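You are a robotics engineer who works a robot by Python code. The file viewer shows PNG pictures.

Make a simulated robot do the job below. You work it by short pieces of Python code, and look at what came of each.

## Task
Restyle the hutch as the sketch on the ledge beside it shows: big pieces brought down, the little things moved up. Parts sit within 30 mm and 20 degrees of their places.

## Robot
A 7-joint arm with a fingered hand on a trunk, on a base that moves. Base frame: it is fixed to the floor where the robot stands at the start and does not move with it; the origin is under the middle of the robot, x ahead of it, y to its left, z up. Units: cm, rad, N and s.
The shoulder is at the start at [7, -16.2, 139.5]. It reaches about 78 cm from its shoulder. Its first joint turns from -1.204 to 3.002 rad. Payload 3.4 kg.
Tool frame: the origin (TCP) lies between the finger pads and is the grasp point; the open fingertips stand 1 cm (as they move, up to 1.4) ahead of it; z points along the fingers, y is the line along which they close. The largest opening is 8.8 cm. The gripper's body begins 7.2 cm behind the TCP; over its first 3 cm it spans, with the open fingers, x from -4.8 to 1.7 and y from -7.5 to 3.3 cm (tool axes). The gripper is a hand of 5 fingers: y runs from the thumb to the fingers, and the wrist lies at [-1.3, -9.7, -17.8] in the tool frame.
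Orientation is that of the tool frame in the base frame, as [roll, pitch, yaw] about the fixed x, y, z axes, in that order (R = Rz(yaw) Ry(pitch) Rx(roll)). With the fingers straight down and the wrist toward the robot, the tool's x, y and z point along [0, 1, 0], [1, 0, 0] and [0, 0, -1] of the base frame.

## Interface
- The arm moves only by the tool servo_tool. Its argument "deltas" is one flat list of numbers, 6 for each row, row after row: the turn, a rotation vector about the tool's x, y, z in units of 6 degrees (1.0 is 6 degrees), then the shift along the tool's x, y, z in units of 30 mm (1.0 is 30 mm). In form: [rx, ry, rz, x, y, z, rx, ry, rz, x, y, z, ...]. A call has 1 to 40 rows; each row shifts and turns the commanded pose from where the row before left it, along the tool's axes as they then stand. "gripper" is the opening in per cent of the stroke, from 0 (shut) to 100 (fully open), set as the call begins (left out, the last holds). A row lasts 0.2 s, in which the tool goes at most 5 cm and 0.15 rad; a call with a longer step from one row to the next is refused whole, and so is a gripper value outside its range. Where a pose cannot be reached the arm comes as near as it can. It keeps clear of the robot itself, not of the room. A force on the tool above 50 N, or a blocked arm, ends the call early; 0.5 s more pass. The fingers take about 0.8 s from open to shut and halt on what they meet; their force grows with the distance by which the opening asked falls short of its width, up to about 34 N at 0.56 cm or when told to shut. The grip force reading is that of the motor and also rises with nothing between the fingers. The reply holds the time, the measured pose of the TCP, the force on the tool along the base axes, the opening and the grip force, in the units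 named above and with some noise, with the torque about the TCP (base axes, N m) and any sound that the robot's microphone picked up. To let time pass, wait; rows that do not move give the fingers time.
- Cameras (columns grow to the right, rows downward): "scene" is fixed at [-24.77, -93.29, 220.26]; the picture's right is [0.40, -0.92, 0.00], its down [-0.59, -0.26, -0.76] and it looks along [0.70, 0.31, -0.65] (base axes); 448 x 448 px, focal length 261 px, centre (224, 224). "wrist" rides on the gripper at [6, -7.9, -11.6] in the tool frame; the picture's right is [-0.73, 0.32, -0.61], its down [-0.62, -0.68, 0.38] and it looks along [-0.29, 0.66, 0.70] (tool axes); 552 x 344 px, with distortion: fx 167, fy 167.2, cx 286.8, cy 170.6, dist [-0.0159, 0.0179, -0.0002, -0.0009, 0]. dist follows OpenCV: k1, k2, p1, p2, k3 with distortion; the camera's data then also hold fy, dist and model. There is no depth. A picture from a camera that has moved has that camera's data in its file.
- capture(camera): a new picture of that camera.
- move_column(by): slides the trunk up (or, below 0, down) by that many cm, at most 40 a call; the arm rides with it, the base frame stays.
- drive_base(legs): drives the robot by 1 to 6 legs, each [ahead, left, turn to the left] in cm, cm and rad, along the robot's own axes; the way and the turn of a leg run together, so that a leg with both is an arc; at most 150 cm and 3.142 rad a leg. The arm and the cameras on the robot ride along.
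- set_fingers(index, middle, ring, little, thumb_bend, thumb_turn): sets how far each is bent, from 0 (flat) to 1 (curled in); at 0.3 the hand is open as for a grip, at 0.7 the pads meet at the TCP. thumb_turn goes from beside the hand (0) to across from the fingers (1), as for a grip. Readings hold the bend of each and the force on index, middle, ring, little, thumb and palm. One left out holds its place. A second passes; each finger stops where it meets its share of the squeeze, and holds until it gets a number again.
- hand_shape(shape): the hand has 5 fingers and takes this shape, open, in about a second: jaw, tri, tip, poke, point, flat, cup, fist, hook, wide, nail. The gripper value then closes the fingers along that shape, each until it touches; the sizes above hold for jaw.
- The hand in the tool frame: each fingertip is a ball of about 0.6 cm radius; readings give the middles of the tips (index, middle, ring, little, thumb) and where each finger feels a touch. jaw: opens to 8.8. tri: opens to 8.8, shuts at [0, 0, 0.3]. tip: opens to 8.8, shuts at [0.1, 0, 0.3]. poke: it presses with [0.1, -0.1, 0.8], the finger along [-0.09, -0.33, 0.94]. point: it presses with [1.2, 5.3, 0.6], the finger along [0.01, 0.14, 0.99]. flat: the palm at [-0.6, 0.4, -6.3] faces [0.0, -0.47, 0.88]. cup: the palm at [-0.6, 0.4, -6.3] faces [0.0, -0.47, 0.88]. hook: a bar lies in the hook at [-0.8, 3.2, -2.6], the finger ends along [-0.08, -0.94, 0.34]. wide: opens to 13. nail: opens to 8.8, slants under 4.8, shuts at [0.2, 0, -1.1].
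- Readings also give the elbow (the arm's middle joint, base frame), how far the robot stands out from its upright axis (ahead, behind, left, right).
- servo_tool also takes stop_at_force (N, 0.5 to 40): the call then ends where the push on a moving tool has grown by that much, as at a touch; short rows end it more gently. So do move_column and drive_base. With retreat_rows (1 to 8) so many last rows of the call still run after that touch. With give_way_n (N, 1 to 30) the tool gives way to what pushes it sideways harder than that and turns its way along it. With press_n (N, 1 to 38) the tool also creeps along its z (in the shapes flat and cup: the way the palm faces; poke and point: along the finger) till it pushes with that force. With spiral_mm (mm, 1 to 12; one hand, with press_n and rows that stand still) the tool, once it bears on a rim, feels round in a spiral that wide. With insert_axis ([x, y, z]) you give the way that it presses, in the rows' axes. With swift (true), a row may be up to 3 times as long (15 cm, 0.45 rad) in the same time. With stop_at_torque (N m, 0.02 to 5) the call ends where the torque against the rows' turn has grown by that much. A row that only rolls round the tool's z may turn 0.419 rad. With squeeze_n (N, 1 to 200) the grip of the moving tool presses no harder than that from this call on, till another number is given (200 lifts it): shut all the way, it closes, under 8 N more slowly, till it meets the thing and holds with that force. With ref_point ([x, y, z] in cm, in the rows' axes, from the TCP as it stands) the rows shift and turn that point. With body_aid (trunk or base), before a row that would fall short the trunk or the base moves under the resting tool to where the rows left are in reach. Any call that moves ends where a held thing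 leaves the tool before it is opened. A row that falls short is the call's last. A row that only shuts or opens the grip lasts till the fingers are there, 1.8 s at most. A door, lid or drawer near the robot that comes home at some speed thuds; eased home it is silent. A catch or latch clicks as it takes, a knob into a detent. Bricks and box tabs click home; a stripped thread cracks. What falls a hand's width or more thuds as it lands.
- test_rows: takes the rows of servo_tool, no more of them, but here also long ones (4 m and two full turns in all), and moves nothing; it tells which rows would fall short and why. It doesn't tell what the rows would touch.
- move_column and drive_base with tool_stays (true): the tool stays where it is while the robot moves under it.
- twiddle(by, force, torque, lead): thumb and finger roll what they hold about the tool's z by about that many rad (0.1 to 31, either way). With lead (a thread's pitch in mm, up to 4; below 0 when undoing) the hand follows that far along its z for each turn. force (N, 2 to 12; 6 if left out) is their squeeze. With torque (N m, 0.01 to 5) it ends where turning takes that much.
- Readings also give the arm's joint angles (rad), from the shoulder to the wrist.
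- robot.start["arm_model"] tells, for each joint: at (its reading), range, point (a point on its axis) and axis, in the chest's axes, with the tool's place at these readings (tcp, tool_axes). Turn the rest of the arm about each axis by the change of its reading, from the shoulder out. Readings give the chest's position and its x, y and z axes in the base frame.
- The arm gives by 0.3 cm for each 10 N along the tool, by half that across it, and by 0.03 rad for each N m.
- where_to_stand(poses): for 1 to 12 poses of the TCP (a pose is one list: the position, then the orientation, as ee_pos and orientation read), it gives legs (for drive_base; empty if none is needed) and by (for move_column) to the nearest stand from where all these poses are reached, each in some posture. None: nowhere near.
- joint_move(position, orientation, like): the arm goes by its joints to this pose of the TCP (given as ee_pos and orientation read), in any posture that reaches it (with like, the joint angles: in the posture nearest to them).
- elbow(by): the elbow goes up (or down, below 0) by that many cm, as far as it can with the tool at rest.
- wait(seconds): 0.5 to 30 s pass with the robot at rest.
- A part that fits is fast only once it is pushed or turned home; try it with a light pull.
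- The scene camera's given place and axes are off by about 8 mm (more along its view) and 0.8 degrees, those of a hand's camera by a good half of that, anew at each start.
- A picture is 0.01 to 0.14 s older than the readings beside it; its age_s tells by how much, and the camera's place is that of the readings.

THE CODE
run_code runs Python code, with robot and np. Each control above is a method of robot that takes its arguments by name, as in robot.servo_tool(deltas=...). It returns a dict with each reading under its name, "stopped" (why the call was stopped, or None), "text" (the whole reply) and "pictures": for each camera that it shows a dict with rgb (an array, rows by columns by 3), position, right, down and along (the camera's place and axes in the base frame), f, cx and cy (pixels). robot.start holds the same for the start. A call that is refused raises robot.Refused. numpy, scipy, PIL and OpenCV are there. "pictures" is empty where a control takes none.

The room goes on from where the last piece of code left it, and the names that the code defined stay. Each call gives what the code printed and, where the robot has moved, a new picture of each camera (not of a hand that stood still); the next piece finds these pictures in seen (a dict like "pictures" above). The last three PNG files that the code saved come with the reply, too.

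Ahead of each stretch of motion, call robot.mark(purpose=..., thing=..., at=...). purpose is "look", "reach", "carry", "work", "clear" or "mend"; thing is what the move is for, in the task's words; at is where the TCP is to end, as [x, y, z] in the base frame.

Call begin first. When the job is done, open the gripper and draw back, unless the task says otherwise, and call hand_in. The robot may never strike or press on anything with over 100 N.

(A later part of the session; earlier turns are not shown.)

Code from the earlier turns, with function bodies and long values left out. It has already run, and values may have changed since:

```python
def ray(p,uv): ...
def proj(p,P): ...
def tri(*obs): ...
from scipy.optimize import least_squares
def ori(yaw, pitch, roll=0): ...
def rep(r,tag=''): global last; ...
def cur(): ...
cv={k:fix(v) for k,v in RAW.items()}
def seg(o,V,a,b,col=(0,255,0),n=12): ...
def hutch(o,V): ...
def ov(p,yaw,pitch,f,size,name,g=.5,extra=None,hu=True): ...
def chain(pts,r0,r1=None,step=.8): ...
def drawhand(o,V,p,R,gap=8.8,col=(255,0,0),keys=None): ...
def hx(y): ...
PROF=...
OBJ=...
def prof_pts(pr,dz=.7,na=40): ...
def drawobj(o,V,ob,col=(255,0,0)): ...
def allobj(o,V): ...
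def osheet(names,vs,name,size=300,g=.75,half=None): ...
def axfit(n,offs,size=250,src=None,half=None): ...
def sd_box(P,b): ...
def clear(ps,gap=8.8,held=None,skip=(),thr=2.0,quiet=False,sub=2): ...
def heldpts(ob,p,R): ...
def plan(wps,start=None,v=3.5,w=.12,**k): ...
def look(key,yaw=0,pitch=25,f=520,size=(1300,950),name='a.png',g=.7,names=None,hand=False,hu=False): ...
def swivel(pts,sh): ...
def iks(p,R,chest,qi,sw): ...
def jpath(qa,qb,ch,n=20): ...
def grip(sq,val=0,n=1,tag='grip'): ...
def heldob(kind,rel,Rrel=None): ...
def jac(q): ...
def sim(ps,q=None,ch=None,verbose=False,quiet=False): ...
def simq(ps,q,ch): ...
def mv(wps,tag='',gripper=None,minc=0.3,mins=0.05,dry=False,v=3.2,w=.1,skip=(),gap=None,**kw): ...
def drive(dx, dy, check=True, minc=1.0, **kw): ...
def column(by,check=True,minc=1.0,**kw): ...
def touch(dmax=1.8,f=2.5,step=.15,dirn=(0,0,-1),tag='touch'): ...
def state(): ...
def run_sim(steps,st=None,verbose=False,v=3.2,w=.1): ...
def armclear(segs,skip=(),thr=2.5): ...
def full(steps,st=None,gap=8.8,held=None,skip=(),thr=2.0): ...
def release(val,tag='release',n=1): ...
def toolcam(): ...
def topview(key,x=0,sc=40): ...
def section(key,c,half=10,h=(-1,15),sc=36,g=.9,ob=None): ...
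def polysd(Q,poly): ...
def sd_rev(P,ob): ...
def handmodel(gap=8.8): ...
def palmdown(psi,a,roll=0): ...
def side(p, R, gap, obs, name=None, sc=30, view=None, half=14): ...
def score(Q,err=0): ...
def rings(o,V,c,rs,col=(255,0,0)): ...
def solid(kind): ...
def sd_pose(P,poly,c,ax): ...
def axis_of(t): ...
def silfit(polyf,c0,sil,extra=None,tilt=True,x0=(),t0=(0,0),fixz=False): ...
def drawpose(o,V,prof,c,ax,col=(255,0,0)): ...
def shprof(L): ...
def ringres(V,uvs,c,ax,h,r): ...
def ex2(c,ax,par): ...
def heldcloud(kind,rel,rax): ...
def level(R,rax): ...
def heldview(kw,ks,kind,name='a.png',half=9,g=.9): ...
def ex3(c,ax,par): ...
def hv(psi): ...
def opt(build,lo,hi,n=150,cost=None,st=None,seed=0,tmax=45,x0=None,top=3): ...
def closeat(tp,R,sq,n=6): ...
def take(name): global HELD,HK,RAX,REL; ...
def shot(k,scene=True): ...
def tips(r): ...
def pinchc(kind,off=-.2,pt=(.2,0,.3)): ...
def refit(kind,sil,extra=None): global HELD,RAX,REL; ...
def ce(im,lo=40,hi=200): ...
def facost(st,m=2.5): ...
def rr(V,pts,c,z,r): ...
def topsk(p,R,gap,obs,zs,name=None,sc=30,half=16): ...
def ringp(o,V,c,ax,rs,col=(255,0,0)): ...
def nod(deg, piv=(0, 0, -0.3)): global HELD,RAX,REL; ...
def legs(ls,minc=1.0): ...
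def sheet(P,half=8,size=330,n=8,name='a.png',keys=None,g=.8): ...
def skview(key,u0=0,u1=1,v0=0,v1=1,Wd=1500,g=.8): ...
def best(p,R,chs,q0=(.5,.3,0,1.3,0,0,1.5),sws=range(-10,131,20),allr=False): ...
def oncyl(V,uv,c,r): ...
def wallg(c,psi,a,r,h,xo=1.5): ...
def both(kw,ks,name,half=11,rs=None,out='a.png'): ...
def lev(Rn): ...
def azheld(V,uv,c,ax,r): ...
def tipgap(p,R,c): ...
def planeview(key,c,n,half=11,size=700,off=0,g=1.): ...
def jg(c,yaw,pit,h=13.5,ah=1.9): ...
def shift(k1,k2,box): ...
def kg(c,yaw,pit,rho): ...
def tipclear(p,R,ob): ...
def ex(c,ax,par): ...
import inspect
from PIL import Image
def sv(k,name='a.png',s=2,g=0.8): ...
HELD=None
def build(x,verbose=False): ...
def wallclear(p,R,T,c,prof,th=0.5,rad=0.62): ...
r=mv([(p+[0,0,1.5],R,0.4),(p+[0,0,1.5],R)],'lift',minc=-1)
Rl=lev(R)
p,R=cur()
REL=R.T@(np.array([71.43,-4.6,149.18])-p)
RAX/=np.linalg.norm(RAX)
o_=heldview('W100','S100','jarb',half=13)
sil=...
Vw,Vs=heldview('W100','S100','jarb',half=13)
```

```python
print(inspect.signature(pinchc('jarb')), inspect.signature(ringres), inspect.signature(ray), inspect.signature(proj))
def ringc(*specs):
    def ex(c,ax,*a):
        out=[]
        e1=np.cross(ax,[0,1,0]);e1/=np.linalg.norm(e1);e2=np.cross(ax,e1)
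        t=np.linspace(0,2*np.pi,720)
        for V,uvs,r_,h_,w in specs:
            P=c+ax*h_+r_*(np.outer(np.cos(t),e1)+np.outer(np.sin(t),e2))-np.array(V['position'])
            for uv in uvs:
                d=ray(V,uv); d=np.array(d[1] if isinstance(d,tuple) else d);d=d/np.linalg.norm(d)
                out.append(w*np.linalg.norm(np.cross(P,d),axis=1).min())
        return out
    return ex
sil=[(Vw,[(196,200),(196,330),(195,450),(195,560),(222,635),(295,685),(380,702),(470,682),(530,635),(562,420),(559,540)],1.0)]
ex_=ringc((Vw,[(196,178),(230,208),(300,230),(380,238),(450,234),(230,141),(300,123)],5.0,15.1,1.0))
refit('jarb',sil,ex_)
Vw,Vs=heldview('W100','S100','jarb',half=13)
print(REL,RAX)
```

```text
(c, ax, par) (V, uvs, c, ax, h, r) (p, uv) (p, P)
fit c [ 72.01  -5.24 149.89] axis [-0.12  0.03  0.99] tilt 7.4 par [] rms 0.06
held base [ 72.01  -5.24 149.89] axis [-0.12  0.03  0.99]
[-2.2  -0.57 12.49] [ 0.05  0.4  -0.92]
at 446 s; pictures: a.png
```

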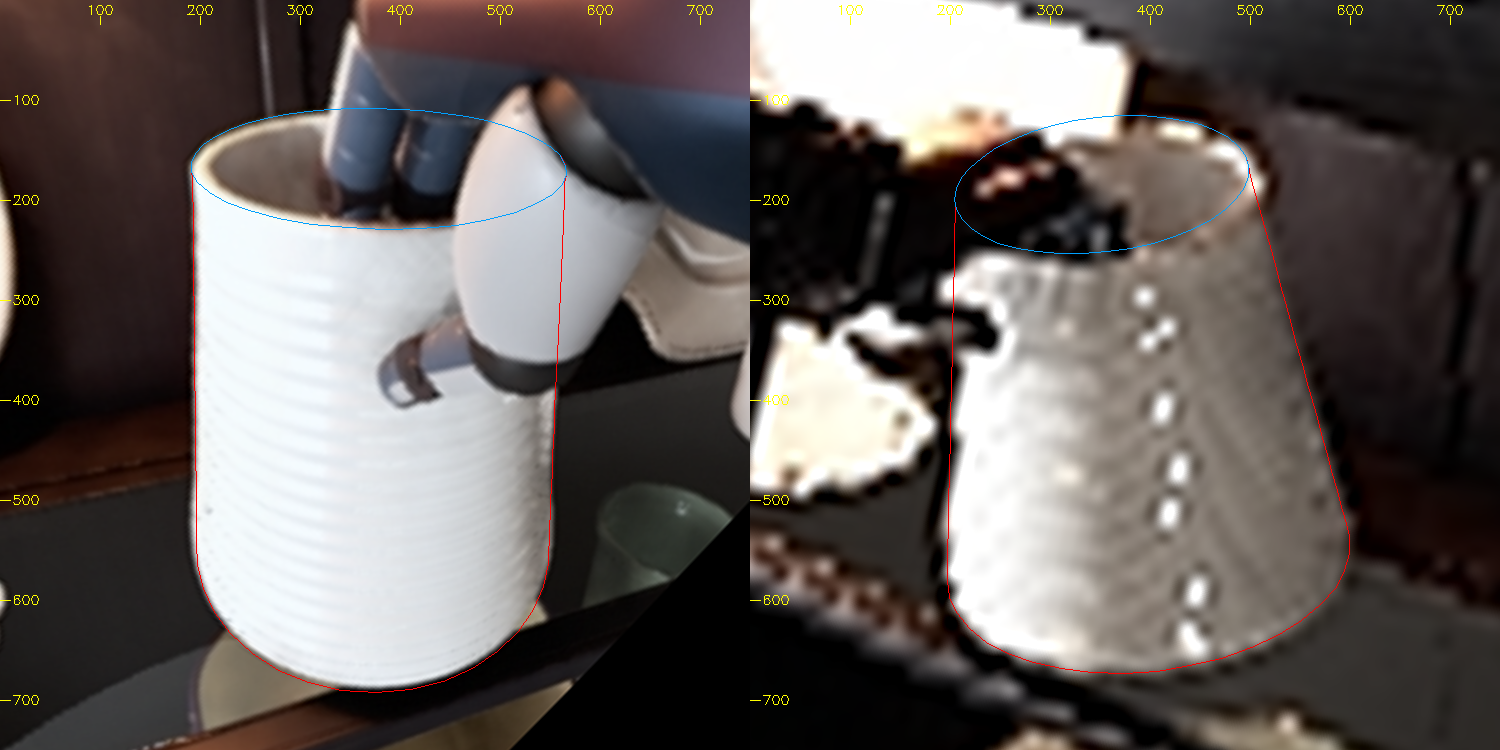

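```python
p0,R0=cur()
TJ=np.array([72.9,13.2,86.2])
def build(x):
    ox,oy,psi2,bx,by,dz,el=x
    R2=lev(palmdown(psi2,30.5)); g2=TJ-R2@REL
    o=np.array([ox,oy,p0[2]+0.3])
    lowz=g2[2]+1.5-dz
    S=[('arm',[(p0+[-9,-1,0.3],R0),(o,R2),(np.array([ox,oy,lowz]),R2)]),('base',(0,0,dz)),('base',(bx,by,0)),
       ('arm',[(np.array([53.5,g2[1]-0.5,g2[2]+1.5]),R2),(g2+[0,0,1.2],R2),(g2,R2,1)])]
    return S
res=opt(build,[42,-12,-5,-3,8,-40,0],[45.5,0,25,3,22,-39.9,0.1],n=100,tmax=50)
```

```text
0.136 [ 45.5  -4.9  25.    1.8  16.6 -39.9   0. ] 0.14 {'lim': 0.14, 'j': 4.0, 'sig': 4.26, 'j2': 1.48, 'j6': -0.42, 'j4': 1.34, 'step': 0.15} [ 1.97  0.88 -2.01  1.5   1.63 -0.42  0.27]
0.136 [ 45.5  -4.8  25.    2.5  21.5 -39.9   0.1] 0.14 {'lim': 0.14, 'j': 4.0, 'sig': 4.88, 'j2': 1.48, 'j6': -0.46, 'j4': 1.34, 'step': 0.15} [ 1.95  0.98 -1.97  1.46  1.84 -0.46 -0.01]
0.135 [ 45.5  -5.1  24.5   2.9  19.2 -39.9   0.1] 0.13 {'lim': 0.13, 'j': 4.0, 'sig': 4.43, 'j2': 1.49, 'j6': -0.43, 'j4': 1.34, 'step': 0.14} [ 1.98  0.96 -2.01  1.54  1.68 -0.43  0.2 ]
100 tries
at 446 s; pictures: none, as the robot has not moved
```

```python
def build(x):
    ox,psi2,bx,by=x
    dz=-40
    R2=lev(palmdown(psi2,30.5)); g2=TJ-R2@REL
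    o=np.array([ox,p0[1]-0.5,p0[2]+0.3])
    q=o+[bx,by,dz]
    S=[('arm',[(o,R0)]),('base',(bx,by,0)),('base',(0,0,dz)),
       ('arm',[(np.array([min(q[0],46.5),g2[1]-0.8,g2[2]+7]),R2),(np.array([50,g2[1]-0.8,g2[2]+2]),R2),(np.array([58,g2[1]-0.6,g2[2]+1.5]),R2),(g2+[0,0,1.2],R2),(g2,R2,1)])]
    return S
for x in ([52,10,-6.5,17],[52,20,-6.5,17],[50,15,-4.5,17],[50,5,-4.5,19]):
    print(x); full(build(x),gap=0.4,held=HELD)
```

```text
[52, 10, -6.5, 17]
 arm {'lim': 0.3, 'j': 6.0, 'sig': 7.58, 'j2': 1.01, 'j6': -0.89, 'j4': 1.34, 'step': 0.13} err 0 step 0.13 end [ 2.56  1.01 -1.84  1.89  1.42 -1.11  0.85] sw 88
 arm {'lim': 0.3, 'j': 6.0, 'sig': 4.01, 'j2': 1.15, 'j6': -0.46, 'j4': 1.12, 'step': 0.19} err 0 step 0.19 end [ 1.9   0.59 -2.04  1.13  1.43 -0.46  0.64] sw 111
score 0.14 {'lim': 0.3, 'j': 6.0, 'sig': 4.01, 'j2': 1.15, 'j6': -0.46, 'j4': 1.12, 'step': 0.19}
clear(7 rows): [(1.1, 'top', 'HELD', 0)]
clear(8 rows): []
clear(15 rows): []
clear(16 rows): [(-0.2, 'floor', 'HELD', 15)]
forearm: []
[52, 20, -6.5, 17]
 arm {'lim': 0.3, 'j': 6.0, 'sig': 7.58, 'j2': 1.01, 'j6': -0.89, 'j4': 1.34, 'step': 0.13} err 0 step 0.13 end [ 2.56  1.01 -1.84  1.89  1.42 -1.11  0.85] sw 88
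 arm {'lim': 0.3, 'j': 6.0, 'sig': 4.44, 'j2': 1.22, 'j6': -0.46, 'j4': 1.0, 'step': 0.21} err 0 step 0.21 end [ 1.8   0.63 -1.85  1.    1.85 -0.5  -0.  ] sw 102
score 0.12 {'lim': 0.3, 'j': 6.0, 'sig': 4.44, 'j2': 1.22, 'j6': -0.46, 'j4': 1.0, 'step': 0.21}
clear(7 rows): [(1.1, 'top', 'HELD', 0)]
clear(8 rows): []
clear(15 rows): []
clear(16 rows): [(-0.2, 'floor', 'HELD', 15)]
forearm: []
[50, 15, -4.5, 17]
 arm {'lim': 0.26, 'j': 6.0, 'sig': 7.58, 'j2': 1.05, 'j6': -0.89, 'j4': 1.34, 'step': 0.14} err 0 step 0.14 end [ 2.6   1.05 -1.82  1.96  1.43 -1.15  0.87] sw 86
 arm {'lim': 0.26, 'j': 6.0, 'sig': 3.95, 'j2': 1.24, 'j6': -0.43, 'j4': 1.22, 'step': 0.18} err 0 step 0.18 end [ 1.92  0.68 -2.03  1.23  1.52 -0.43  0.5 ] sw 110
score 0.15 {'lim': 0.26, 'j': 6.0, 'sig': 3.95, 'j2': 1.24, 'j6': -0.43, 'j4': 1.22, 'step': 0.18}
clear(7 rows): [(1.1, 'top', 'HELD', 0)]
clear(7 rows): []
clear(15 rows): []
clear(16 rows): [(-0.2, 'floor', 'HELD', 15)]
forearm: []
[50, 5, -4.5, 19]
 arm {'lim': 0.26, 'j': 6.0, 'sig': 7.58, 'j2': 1.05, 'j6': -0.89, 'j4': 1.34, 'step': 0.14} err 0 step 0.14 end [ 2.6   1.05 -1.82  1.96  1.43 -1.15  0.87] sw 86
 arm {'lim': 0.25, 'j': 4.0, 'sig': 4.93, 'j2': 1.21, 'j6': -0.53, 'j4': 1.28, 'step': 0.18} err 0 step 0.18 end [ 1.95  0.66 -2.07  1.29  1.18 -0.53  0.95] sw 112
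score 0.15 {'lim': 0.25, 'j': 4.0, 'sig': 4.93, 'j2': 1.21, 'j6': -0.53, 'j4': 1.28, 'step': 0.18}
clear(7 rows): [(1.1, 'top', 'HELD', 0)]
clear(8 rows): []
clear(15 rows): []
clear(16 rows): [(-0.2, 'floor', 'HELD', 15)]
forearm: []
at 446 s; pictures: none, as the robot has not moved
```

```python
x=[51,8,-5.5,18]; S=build(x)
def ok(r,fmin=5): return r['stopped'] is None and r['finger forces'][4]>fmin if 'finger forces' in r else r['stopped'] is None
print([k for k in last.keys()])
robot.mark(purpose='carry',thing='lidded jar',at=[float(v) for v in S[3][1][-1][0]])
r=mv(S[0][1],'out',v=2.4)
print(ok(r))
if ok(r):
    r=legs([(-5.5,18)])
    if ok(r): r=column(-40)
tips(r)
shot(101); Vw,Vs=heldview('W101','S101','jarb',half=13)
```

```text
['stopped', 'text', 'clock', 'ee_pos', 'orientation', 'force', 'moment', 'finger_gap', 'gripper_force', 'shape', 'bend', 'finger forces', 'fingertips', 'touch', 'joint angles', 'elbow', "joints allow a turn about the tool's z of", 'trunk travel left (down, up)', 'robot x, y, heading', 'stands out', 'chest position', 'chest axes', 'pictures']
clear(9 rows): [(1.1, 'top', 'HELD', 0)]
  joints 0.23 {'lim': 0.28, 'j': 6.0, 'sig': 7.58, 'j2': 1.03, 'j6': -0.89, 'j4': 1.34, 'step': 0.1} step 0.1
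out t 448.2 pos [51.13, -4.2, 161.2] F [0.3, -0.1, -8.0] M [0.14, 0.41, 0.01] gap 0.26 ff [15.1, 14.6, 2.0, 1.0, 31.3, 0.1] q [2.608, 1.026, -1.862, 1.93, 1.424, -1.124, 0.873] elb [18.96, -25.62, 160.81] base [1.31, 15.36, 0.006] chz 145.07  
True
clear(11 rows): []
drive t 450.3 pos [45.54, 13.07, 161.29] F [-1.6, 0.5, -8.6] M [0.15, 0.43, 0.01] gap 0.26 ff [15.6, 16.8, 1.8, 1.3, 33.9, 0.1] q [2.609, 1.028, -1.861, 1.932, 1.426, -1.126, 0.871] elb [13.37, -8.52, 160.39] base [-4.24, 32.53, 0.006] chz 145.09  
clear(22 rows): []
column t 456.0 pos [45.48, 13.09, 121.19] F [0.2, 0.3, -7.9] M [0.17, 0.45, -0.03] gap 0.26 ff [13.8, 17.6, 1.6, 0.9, 33.2, 0.0] q [2.604, 1.031, -1.859, 1.936, 1.422, -1.126, 0.874] elb [13.58, -8.48, 120.27] base [-4.23, 32.53, 0.006] chz 105.23  
   [[0.52, 0.8, 0.21], [-0.89, -0.03, 0.35], [-2.24, 0.31, -0.18], [-3.52, 1.76, -1.08], [0.18, -0.87, 0.1]] [[0.85, 2.01, -2.32], [-0.91, -0.18, 0.2], [-2.3, -0.06, -0.37], [-4.18, 1.96, -2.76], [-0.11, -0.65, 0.44]] mean None gf 34.4
held base [ 51.54  11.72 110.11] axis [-0.12  0.03  0.99]
at 456 s; pictures: scene, wrist, a.png
```

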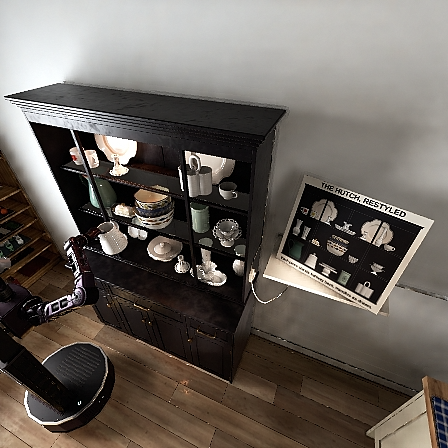

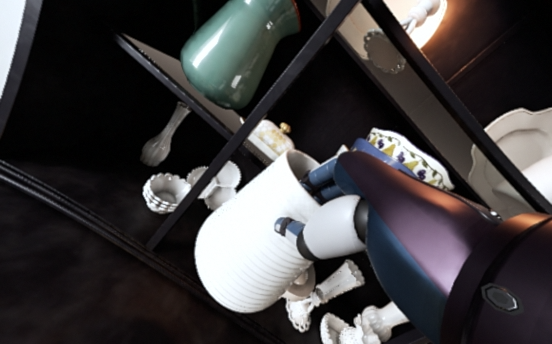

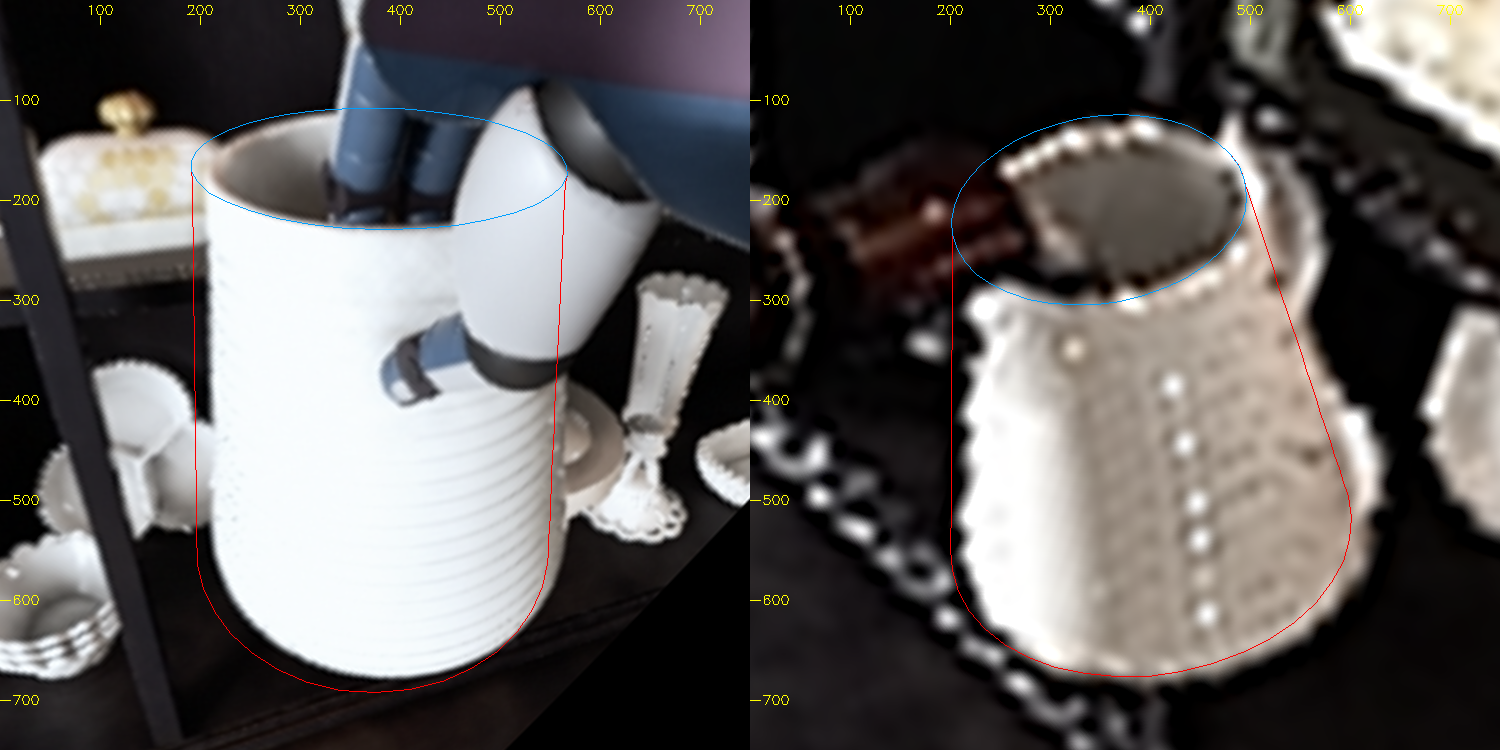

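```python
sil=[(Vw,[(206,200),(209,330),(212,450),(213,540),(240,615),(300,658),(390,678),(470,664),(535,615),(566,530),(567,400)],1.0)]
ex_=ringc((Vw,[(205,165),(235,197),(300,220),(380,229),(450,227),(240,132),(310,114)],5.0,15.1,1.0))
refit('jarb',sil,ex_)
Vw,Vs=heldview('W101','S101','jarb',half=13)
print(REL,RAX)
p0,R0=cur()
R2=lev(palmdown(8,30.5)); g2=TJ-R2@REL; print(R2,g2)
W=[(np.array([46.0,g2[1]-0.8,g2[2]+7]),R2),(np.array([50,g2[1]-0.8,g2[2]+2.2]),R2),(np.array([58,g2[1]-0.6,g2[2]+1.6]),R2),(g2+[0,0,1.2],R2)]
full([('arm',W)],gap=0.4,held=HELD,thr=3)
```

```text
fit c [ 51.68  11.02 110.11] axis [-0.12  0.05  0.99] tilt 7.7 par [] rms 0.06
held base [ 51.68  11.02 110.11] axis [-0.12  0.05  0.99]
[-2.92 -0.53 12.52] [ 0.07  0.4  -0.91]
[[-0.13  0.91  0.39]
 [ 0.99  0.1   0.12]
 [ 0.07  0.4  -0.91]] [68.13 14.69 98.05]
 arm {'lim': 0.29, 'j': 6.0, 'sig': 4.3, 'j2': 1.15, 'j6': -0.48, 'j4': 1.21, 'step': 0.17} err 0 step 0.17 end [ 1.96  0.61 -2.08  1.21  1.34 -0.48  0.81] sw 113
score 0.16 {'lim': 0.29, 'j': 6.0, 'sig': 4.3, 'j2': 1.15, 'j6': -0.48, 'j4': 1.21, 'step': 0.17}
clear(15 rows): [(1.0, 'floor', 'HELD', 13), (2.2, 'relish', 'HELD', 14), (2.5, 'postL', 'HELD', 10)]
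forearm: []
at 456 s; pictures: a.png
```

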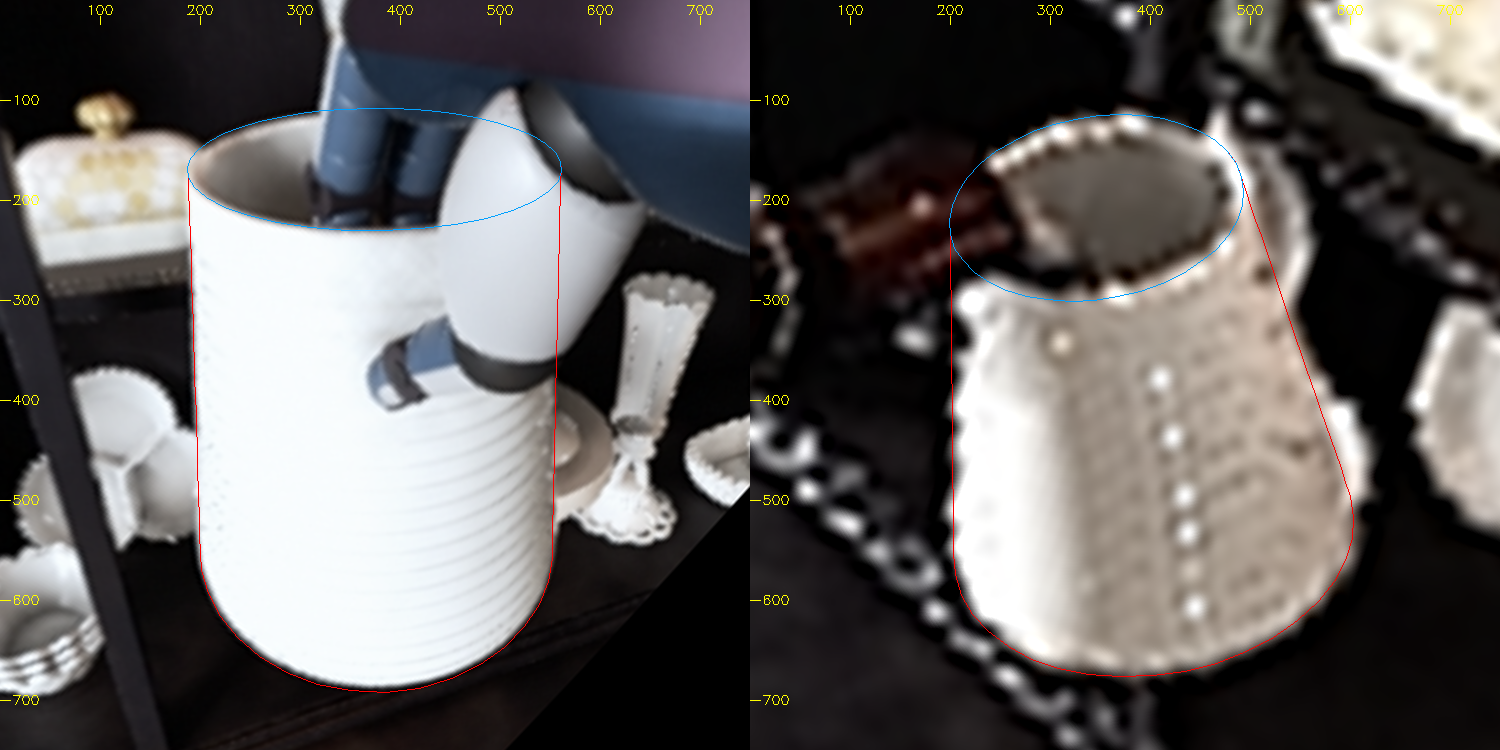

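```python
robot.mark(purpose='carry',thing='lidded jar',at=[float(v) for v in g2])
r=mv(W,'in',v=2.6)
if ok(r):
    print('base',cur()[0]+cur()[1]@REL)
    r=touch(dmax=2.2,f=6,step=0.2)
shot(102); Vw,Vs=heldview('W102','S102','jarb',half=13)
```

```text
clear(18 rows): [(1.0, 'floor', 'HELD', 16)]
  joints 0.18 {'lim': 0.29, 'j': 6.0, 'sig': 4.3, 'j2': 1.15, 'j6': -0.48, 'j4': 1.21, 'step': 0.15} step 0.15
in t 460.0 pos [68.1, 14.91, 99.44] F [0.3, 0.6, -7.8] M [0.14, 0.33, 0.01] gap 0.19 ff [13.6, 17.5, 2.8, 0.7, 31.9, 0.0] q [1.97, 0.623, -2.075, 1.225, 1.316, -0.497, 0.824] elb [28.41, 0.51, 113.83] base [-4.23, 32.53, 0.006] chz 104.87  
base [72.9  13.37 87.6 ]
touch t 462.2 pos [67.99, 14.74, 98.4] F [0.9, -0.8, -4.3] M [0.15, 0.34, 0.0] gap 0.22 ff [15.3, 17.4, 2.7, 1.1, 33.4, 0.1] q [1.951, 0.635, -2.072, 1.239, 1.272, -0.487, 0.859] elb [28.35, 0.67, 113.48] base [-4.23, 32.53, 0.006] chz 104.86 STOP stopped in row 8: the force on the tool changed by as much as was asked; the commanded pose now lies on the row's line, as far along as the tool got
held base [72.82 13.24 86.57] axis [-0.01  0.    1.  ]
at 462 s; pictures: scene, wrist, a.png
```

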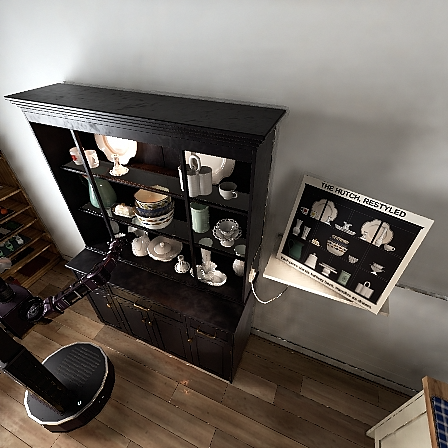

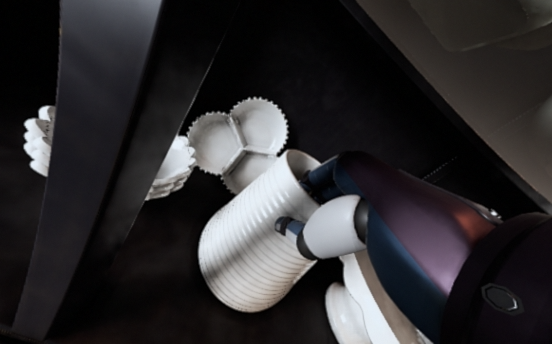

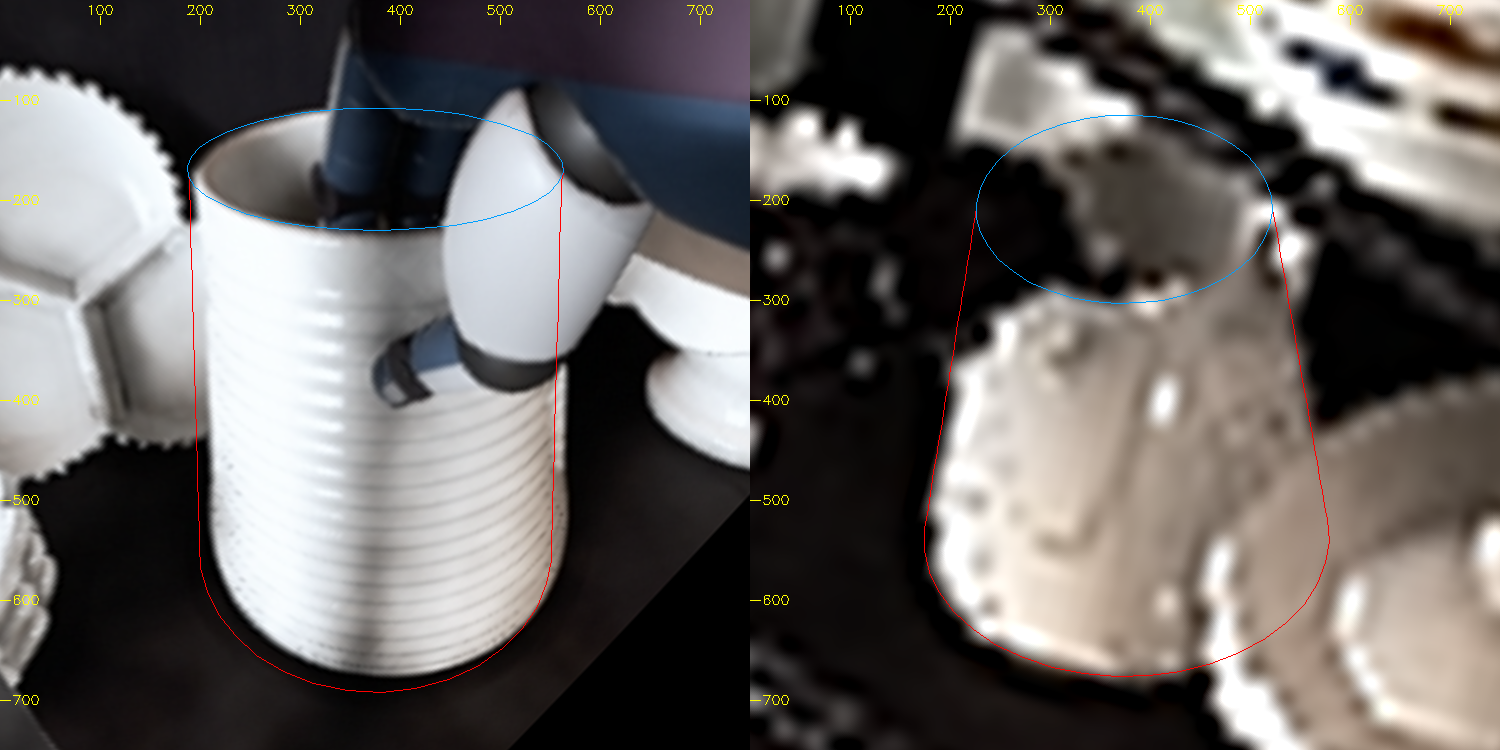

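```python
sil=[(Vw,[(200,230),(206,330),(209,450),(210,540),(238,615),(300,657),(390,676),(470,662),(535,612),(568,520),(567,400)],1.0)]
ex_=ringc((Vw,[(194,182),(225,211),(300,230),(380,234),(440,230),(230,138),(310,112)],5.0,15.1,1.0))
refit('jarb',sil,ex_)
p,R=cur(); c=p+R@REL; ax=R@RAX; print(c,ax)
```

```text
fit c [73.01 12.61 86.56] axis [-0.02  0.03  1.  ] tilt 2.1 par [] rms 0.1
[73.01 12.61 86.56] [-0.02  0.03  1.  ]
at 462 s; pictures: none, as the robot has not moved
```

```python
Jn=np.array([72.85,12.8,86.2])
T=np.array([[0.54,2.41,0.27],[-0.87,2.5,0.38],[-2.28,2.62,-0.01],[-3.53,2.7,-1.09],[0.03,-2.63,0.2],[0.5,3.6,-2.4],[-3.6,3.3,-2.4]])
p,R=cur()
for d in [(0,0,0),(0,-0.5,0),(0.3,-0.6,1),(0.5,-0.7,2),(0.6,-0.7,3),(0.6,-0.7,4.5)]:
    print(d,wallclear(p+np.array(d),R,T,Jn,PROF['jarb']))
print(kg(np.array([70.26,-8.21,101.97]),10,14,8))
print(ori(10,14,8))
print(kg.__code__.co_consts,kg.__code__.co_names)
```

```text
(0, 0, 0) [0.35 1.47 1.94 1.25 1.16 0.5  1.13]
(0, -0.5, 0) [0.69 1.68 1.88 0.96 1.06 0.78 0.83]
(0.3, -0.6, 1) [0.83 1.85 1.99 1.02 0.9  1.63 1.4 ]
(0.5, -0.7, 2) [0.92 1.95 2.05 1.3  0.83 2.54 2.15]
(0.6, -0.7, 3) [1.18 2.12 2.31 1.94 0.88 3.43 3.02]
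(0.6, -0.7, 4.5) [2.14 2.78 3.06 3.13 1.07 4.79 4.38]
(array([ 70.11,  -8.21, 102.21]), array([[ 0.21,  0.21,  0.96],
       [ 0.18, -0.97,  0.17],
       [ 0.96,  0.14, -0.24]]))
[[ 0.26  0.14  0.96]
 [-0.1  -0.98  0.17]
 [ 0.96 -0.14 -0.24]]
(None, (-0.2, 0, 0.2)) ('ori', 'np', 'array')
at 462 s; pictures: none, as the robot has not moved
```

```python
im=section('W95',np.array([70.26,-8.21,97.97]),half=6,h=(-1.5,6.5),sc=110)
print(type(im))
try: Image.fromarray(np.asarray(im)).save('a.png')
except Exception as e: print(e)
```

```text
<class 'numpy.ndarray'>
at 462 s; pictures: a.png
```

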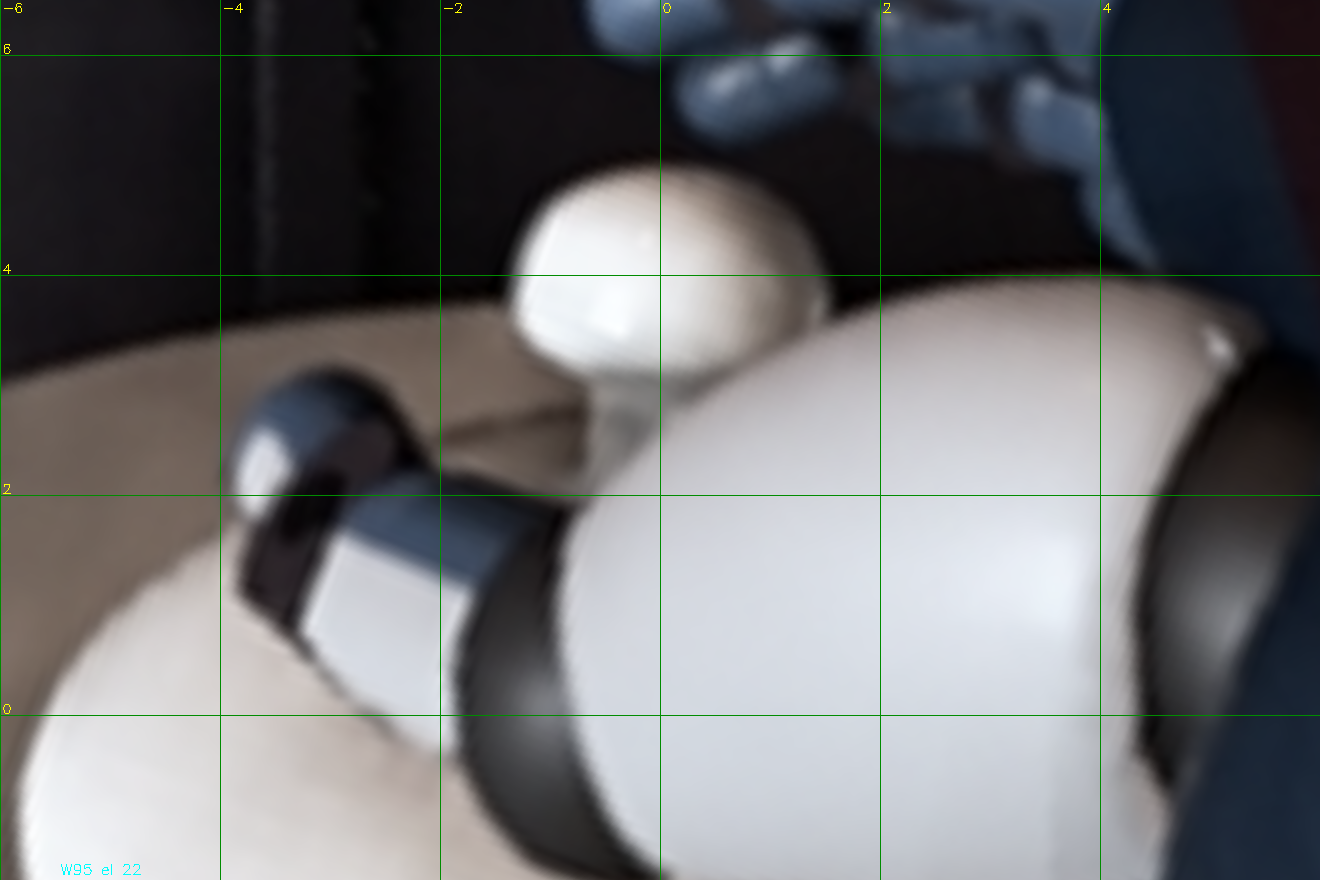

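```python
NK=np.array([70.3,-8.2,100.7]); NK2=np.array([72.85,12.8,86.2+15.1+2.7])
def ng(c,yaw,pit,rho=20.8):
    R=ori(yaw,pit,-rho); return c-R@np.array([-0.46,0,0.15]),R
p0,R0=cur()
def build(x):
    y1,pit,y2,el,ox,oy,oz=x
    g,Rg=ng(NK,y1,pit); g2,R2=ng(NK2,y2,pit)
    S=[('arm',[(p0+[0.3,-0.6,1.2],R0,1),(p0+[0.6,-0.7,4.6],R0,1.5),(np.array([58,11,104.]),R0),(np.array([ox,oy,oz]),Rg)]),('elbow',el),
       ('arm',[(g-Rg[:,2]*5,Rg),(g,Rg,1),(g+[0,0,2],Rg,1),(g2+[-2,-7,2.5],R2),(g2+[0,0,2],R2),(g2,R2,1)])]
    return S
res=opt(build,[0,15,28,-25,54,-14,103],[35,22,42,0,60,-2,107],n=120,tmax=50)
```

```text
0.171 [ 16.1  18.6  39.1 -22.7  57.5 -11.6 106.2] 0.17 {'lim': 0.35, 'j': 6.0, 'sig': 4.33, 'j2': 1.38, 'j6': -0.48, 'j4': 1.1, 'step': 0.16} [ 1.05  0.14  0.08  1.17  0.36 -0.74  0.8 ]
0.171 [ 14.5  20.1  38.   -1.7  54.7  -5.3 106.7] 0.17 {'lim': 0.46, 'j': 6.0, 'sig': 4.33, 'j2': 1.38, 'j6': -0.35, 'j4': 1.1, 'step': 0.16} [ 1.58  0.69 -1.53  1.18  0.25 -0.44  2.39]
0.171 [  6.5  18.5  29.7  -3.   59.3  -5.1 106.9] 0.17 {'lim': 0.29, 'j': 6.0, 'sig': 4.33, 'j2': 1.2, 'j6': -0.48, 'j4': 1.13, 'step': 0.16} [ 1.52  0.66 -1.44  1.24  0.11 -0.67  2.47]
120 tries
at 462 s; pictures: none, as the robot has not moved
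```

```python
x=[16,20,36,0,56,-7,106]
S=build(x); S=[S[0],S[2]]
OBJ['jar']=('jarb',72.85,12.8,86.2)
full(S,gap=4.0,skip=('jar','lid'),thr=2.5)
robot.mark(purpose='clear',thing='lidded jar',at=[58,11,104])
p,R=cur()
r=robot.servo_tool(deltas=list(np.concatenate([np.r_[0,0,0,R.T@np.array([0,0,-0.1])/3],np.zeros(6)])),gripper=12); rep(r,'ease'); last=r
r=release(44)
HELD=None
tips(r)
shot(103); Vw,Vs=both('W103','S103','jar',half=13)
```

```text
arm {'lim': 0.47, 'j': 7.0, 'sig': 4.33, 'j2': 1.37, 'j6': -0.48, 'j4': 1.15, 'step': 0.17} err 0 step 0.17 end [ 1.85  1.37 -1.79  1.87  0.2  -0.82  2.54] sw 90
 arm {'lim': 0.25, 'j': 7.0, 'sig': 6.5, 'j2': 1.37, 'j6': -0.37, 'j4': 1.09, 'step': 0.15} err 0 step 0.15 end [ 1.71  0.67 -1.78  1.2   0.15 -0.48  2.68] sw 99
score 0.16 {'lim': 0.25, 'j': 7.0, 'sig': 4.33, 'j2': 1.37, 'j6': -0.37, 'j4': 1.09, 'step': 0.17}
clear(22 rows): []
clear(21 rows): [(1.6, 'o:stand', 'fing', 8)]
forearm: []
ease t 464.8 pos [68.04, 14.72, 98.28] F [-1.0, 0.5, 2.5] M [-0.06, 0.16, 0.09] gap 0.84 ff [1.9, 0.7, 0.0, 3.2, 4.8, 0.0] q [1.944, 0.628, -2.068, 1.218, 1.309, -0.483, 0.817] elb [28.59, 0.74, 113.26] base [-4.23, 32.53, 0.006] chz 104.88  
release t 466.1 pos [68.24, 14.6, 98.15] F [0.0, 0.3, -0.7] M [0.0, 0.01, -0.02] gap 4.02 ff [0.0, 0.0, 0.1, 0.0, 0.0, 0.0] q [1.939, 0.627, -2.068, 1.216, 1.292, -0.478, 0.833] elb [28.52, 0.63, 112.92] base [-4.23, 32.53, 0.006] chz 104.87  
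   [[0.41, 2.64, 0.3], [-0.9, 2.57, 0.36], [-2.24, 2.49, 0.03], [-3.58, 2.88, -1.02], [0.03, -2.62, 0.09]] None mean [-0.1, 0.24, 1.33] gf 0.0
at 466 s; pictures: scene, wrist, a.png
```

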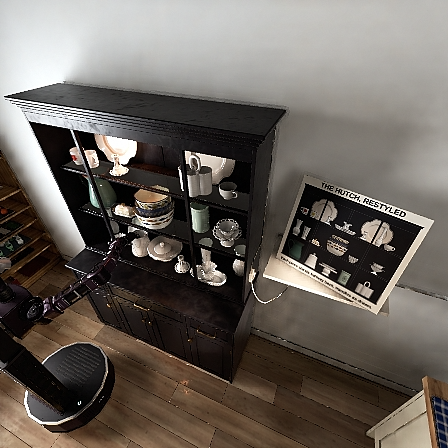

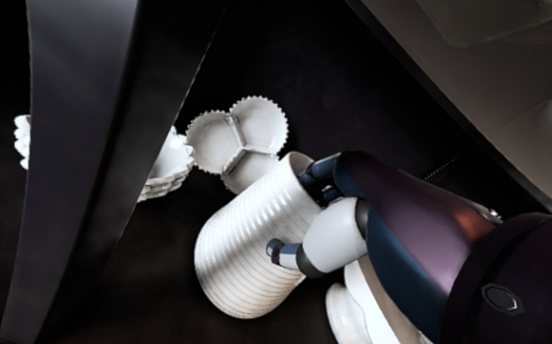

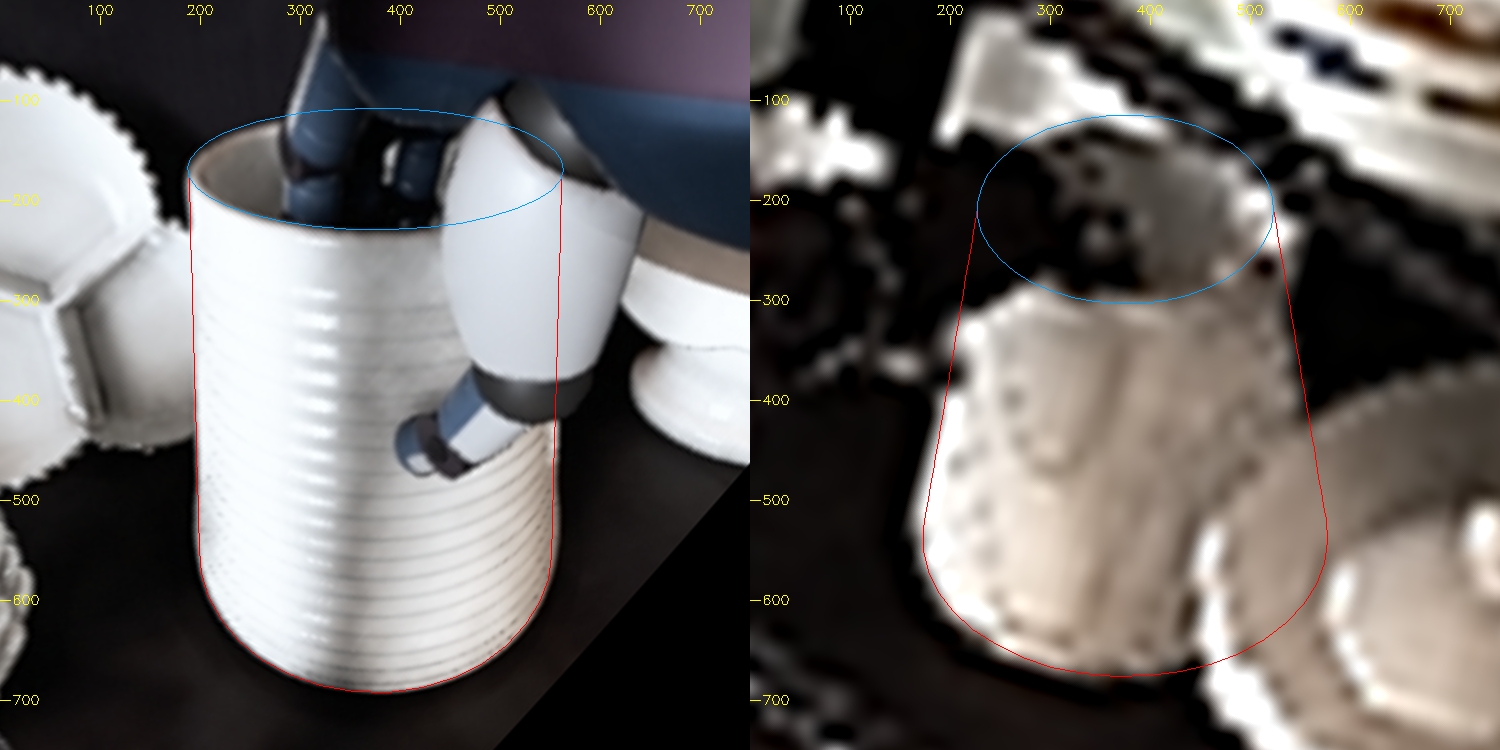

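```python
p0,R0=cur()
g,Rg=ng(NK+[0,0,0.25],16,20)
W=[(p0+[0.2,-0.4,1.2],R0,1),(p0+[0.4,-0.6,4.6],R0,1.6),(np.array([59,11,104.]),R0),(np.array([57,-6,105]),Rg),(g-hv(16)*5.5+[0,0,1.6],Rg)]
full([('arm',W)],gap=4.0,skip=('jar',),thr=2.5)
r=mv(W[:2],'out',skip=('jar',))
robot.mark(purpose='reach',thing='jar lid',at=[float(v) for v in g])
if r['stopped'] is None:
    r=mv(W[2:],'to lid',squeeze_n=8)
    r=robot.set_fingers(index=0.3,middle=0.48,ring=0.26,little=0.2,thumb_bend=0.52);rep(r,'fingers');tips(r)
shot(104); Vw,Vs=both('W104','S104','lid',half=8)
```

```text
arm {'lim': 0.34, 'j': 7.0, 'sig': 4.29, 'j2': 1.32, 'j6': -0.48, 'j4': 1.15, 'step': 0.16} err 0 step 0.16 end [ 1.69  1.11 -1.75  1.38  0.1  -0.58  2.66] sw 95
score 0.17 {'lim': 0.34, 'j': 7.0, 'sig': 4.29, 'j2': 1.32, 'j6': -0.48, 'j4': 1.15, 'step': 0.16}
clear(25 rows): []
forearm: []
clear(6 rows): []
  joints 0.18 {'lim': 0.5, 'j': 3.0, 'sig': 4.29, 'j2': 0.63, 'j6': -0.48, 'j4': 1.12, 'step': 0.05} step 0.05
out t 467.7 pos [68.63, 14.1, 102.92] F [0.1, -0.3, 0.3] M [0.02, 0.0, -0.03] gap 4.02 ff [0.0, 0.1, 0.0, 0.0, 0.2, 0.0] q [1.983, 0.613, -1.998, 1.127, 1.478, -0.562, 0.616] elb [28.23, 1.24, 114.2] base [-4.23, 32.53, 0.006] chz 104.87  
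clear(21 rows): []
  joints 0.17 {'lim': 0.36, 'j': 7.0, 'sig': 4.83, 'j2': 1.32, 'j6': -0.56, 'j4': 1.13, 'step': 0.16} step 0.16
to lid t 472.5 pos [64.93, -9.59, 102.91] F [-0.2, 0.2, -0.5] M [-0.02, 0.01, -0.01] gap 4.02 ff [0.1, 0.0, 0.0, 0.1, 0.0, 0.0] q [1.742, 1.124, -1.81, 1.386, 0.11, -0.576, 2.663] elb [19.12, -9.89, 106.39] base [-4.23, 32.53, 0.006] chz 104.35  
fingers t 473.8 pos [64.92, -9.57, 102.95] F [0.1, -0.6, -0.4] M [0.0, -0.01, 0.01] gap 4.19 ff [0.1, 0.0, 0.0, 0.0, 0.0, 0.0] q [1.742, 1.124, -1.81, 1.388, 0.11, -0.578, 2.662] elb [19.17, -9.88, 106.4] base [-4.23, 32.53, 0.006] chz 104.42  
   [[0.52, 3.13, 0.34], [-0.85, 3.04, 0.26], [-2.32, 4.42, -0.1], [-3.62, 4.22, -1.34], [0.03, -2.62, 0.09]] None mean [0.35, -0.22, 0.12] gf 0.0
at 474 s; pictures: scene, wrist, a.png
```

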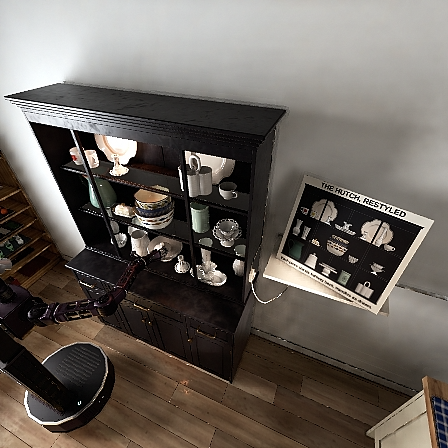

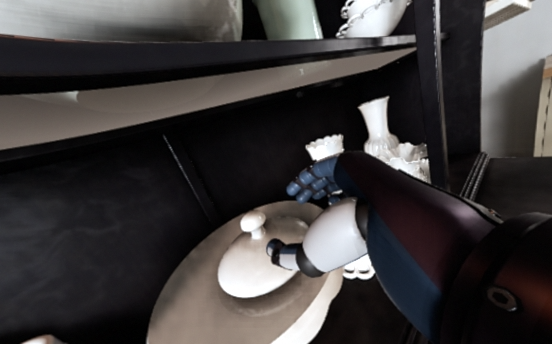

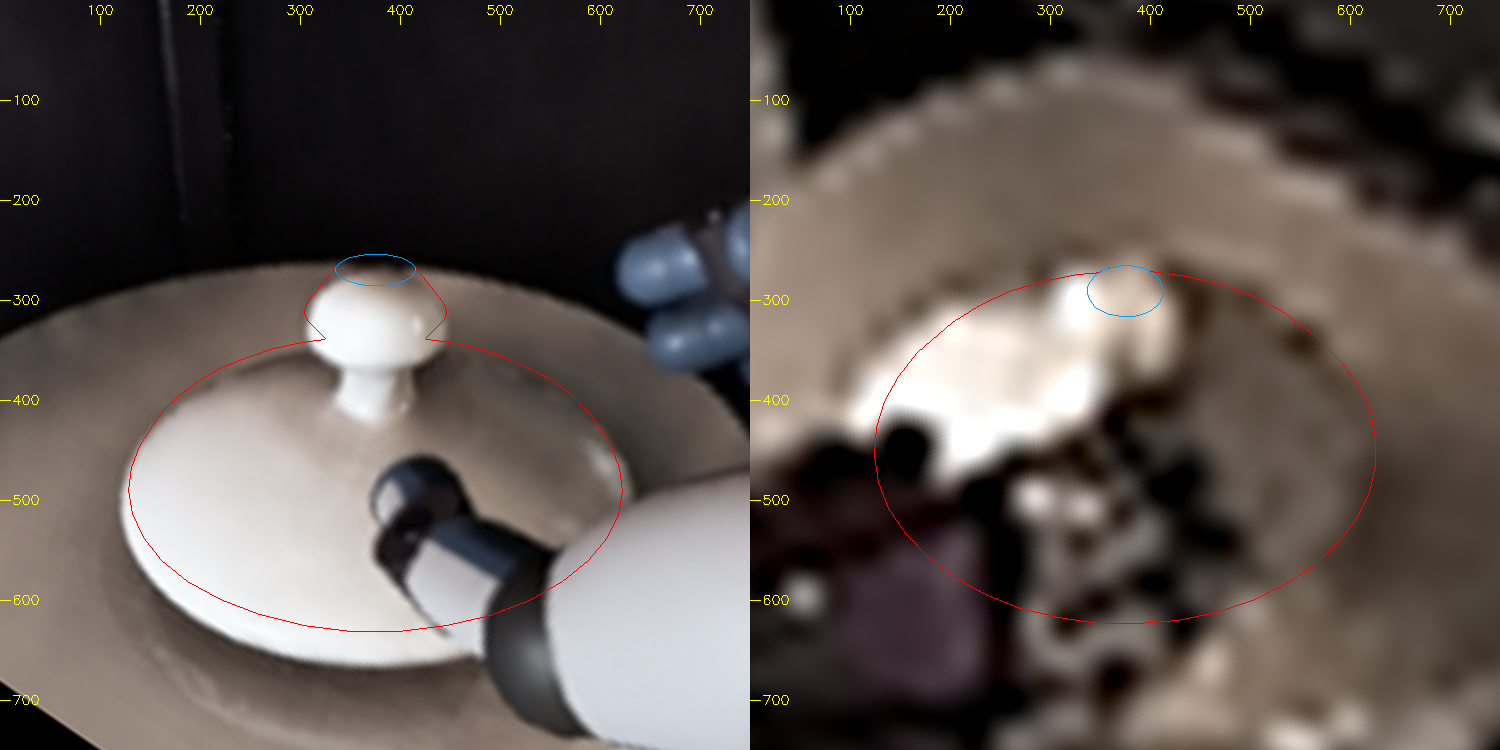

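```python
kn=tri((cv['W95'],(606/2,430/2)),(cv['W96'],(570/2,438/2)),(Vw,(377,323)));print(kn)
print(tri((cv['W95'],(606/2,430/2)),(Vw,(377,323))), tri((cv['W96'],(570/2,438/2)),(Vw,(377,323))))
c,_=kn
cam=np.array(Vw['position']); print('cam',cam)
# rim fit (r free, z free)
def rs(x):
    return ringc((Vw,[(120,500),(150,575),(230,635),(370,667),(470,657),(631,480)],x[3],0,1))(np.array(x[:3]),np.array([0,0,1.]))+[(x[3]-5.5)*0.5,0.3*(x[0]-c[0]),0.3*(x[1]-c[1])]
s_=least_squares(rs,[70.3,-8.2,98,5.5],diff_step=1e-3);print(s_.x,s_.fun)
im=section('W104',np.array([c[0],c[1],97.35]),half=6,h=(-1.5,6.5),sc=110);Image.fromarray(im).save('a.png')
```

```text
(array([ 69.21,  -7.99, 102.26]), [0.13, 0.19, 0.06])
(array([ 69.53,  -8.07, 102.02]), [0.02, 0.02]) (array([ 67.56,  -7.64, 103.06]), [0.07, 0.07])
cam [ 53.06  -4.1  110.39]
[69.31 -8.05 98.49  5.37] [ 0.04  0.07  0.03  0.02  0.02  0.01 -0.06  0.03 -0.02]
at 474 s; pictures: a.png
```

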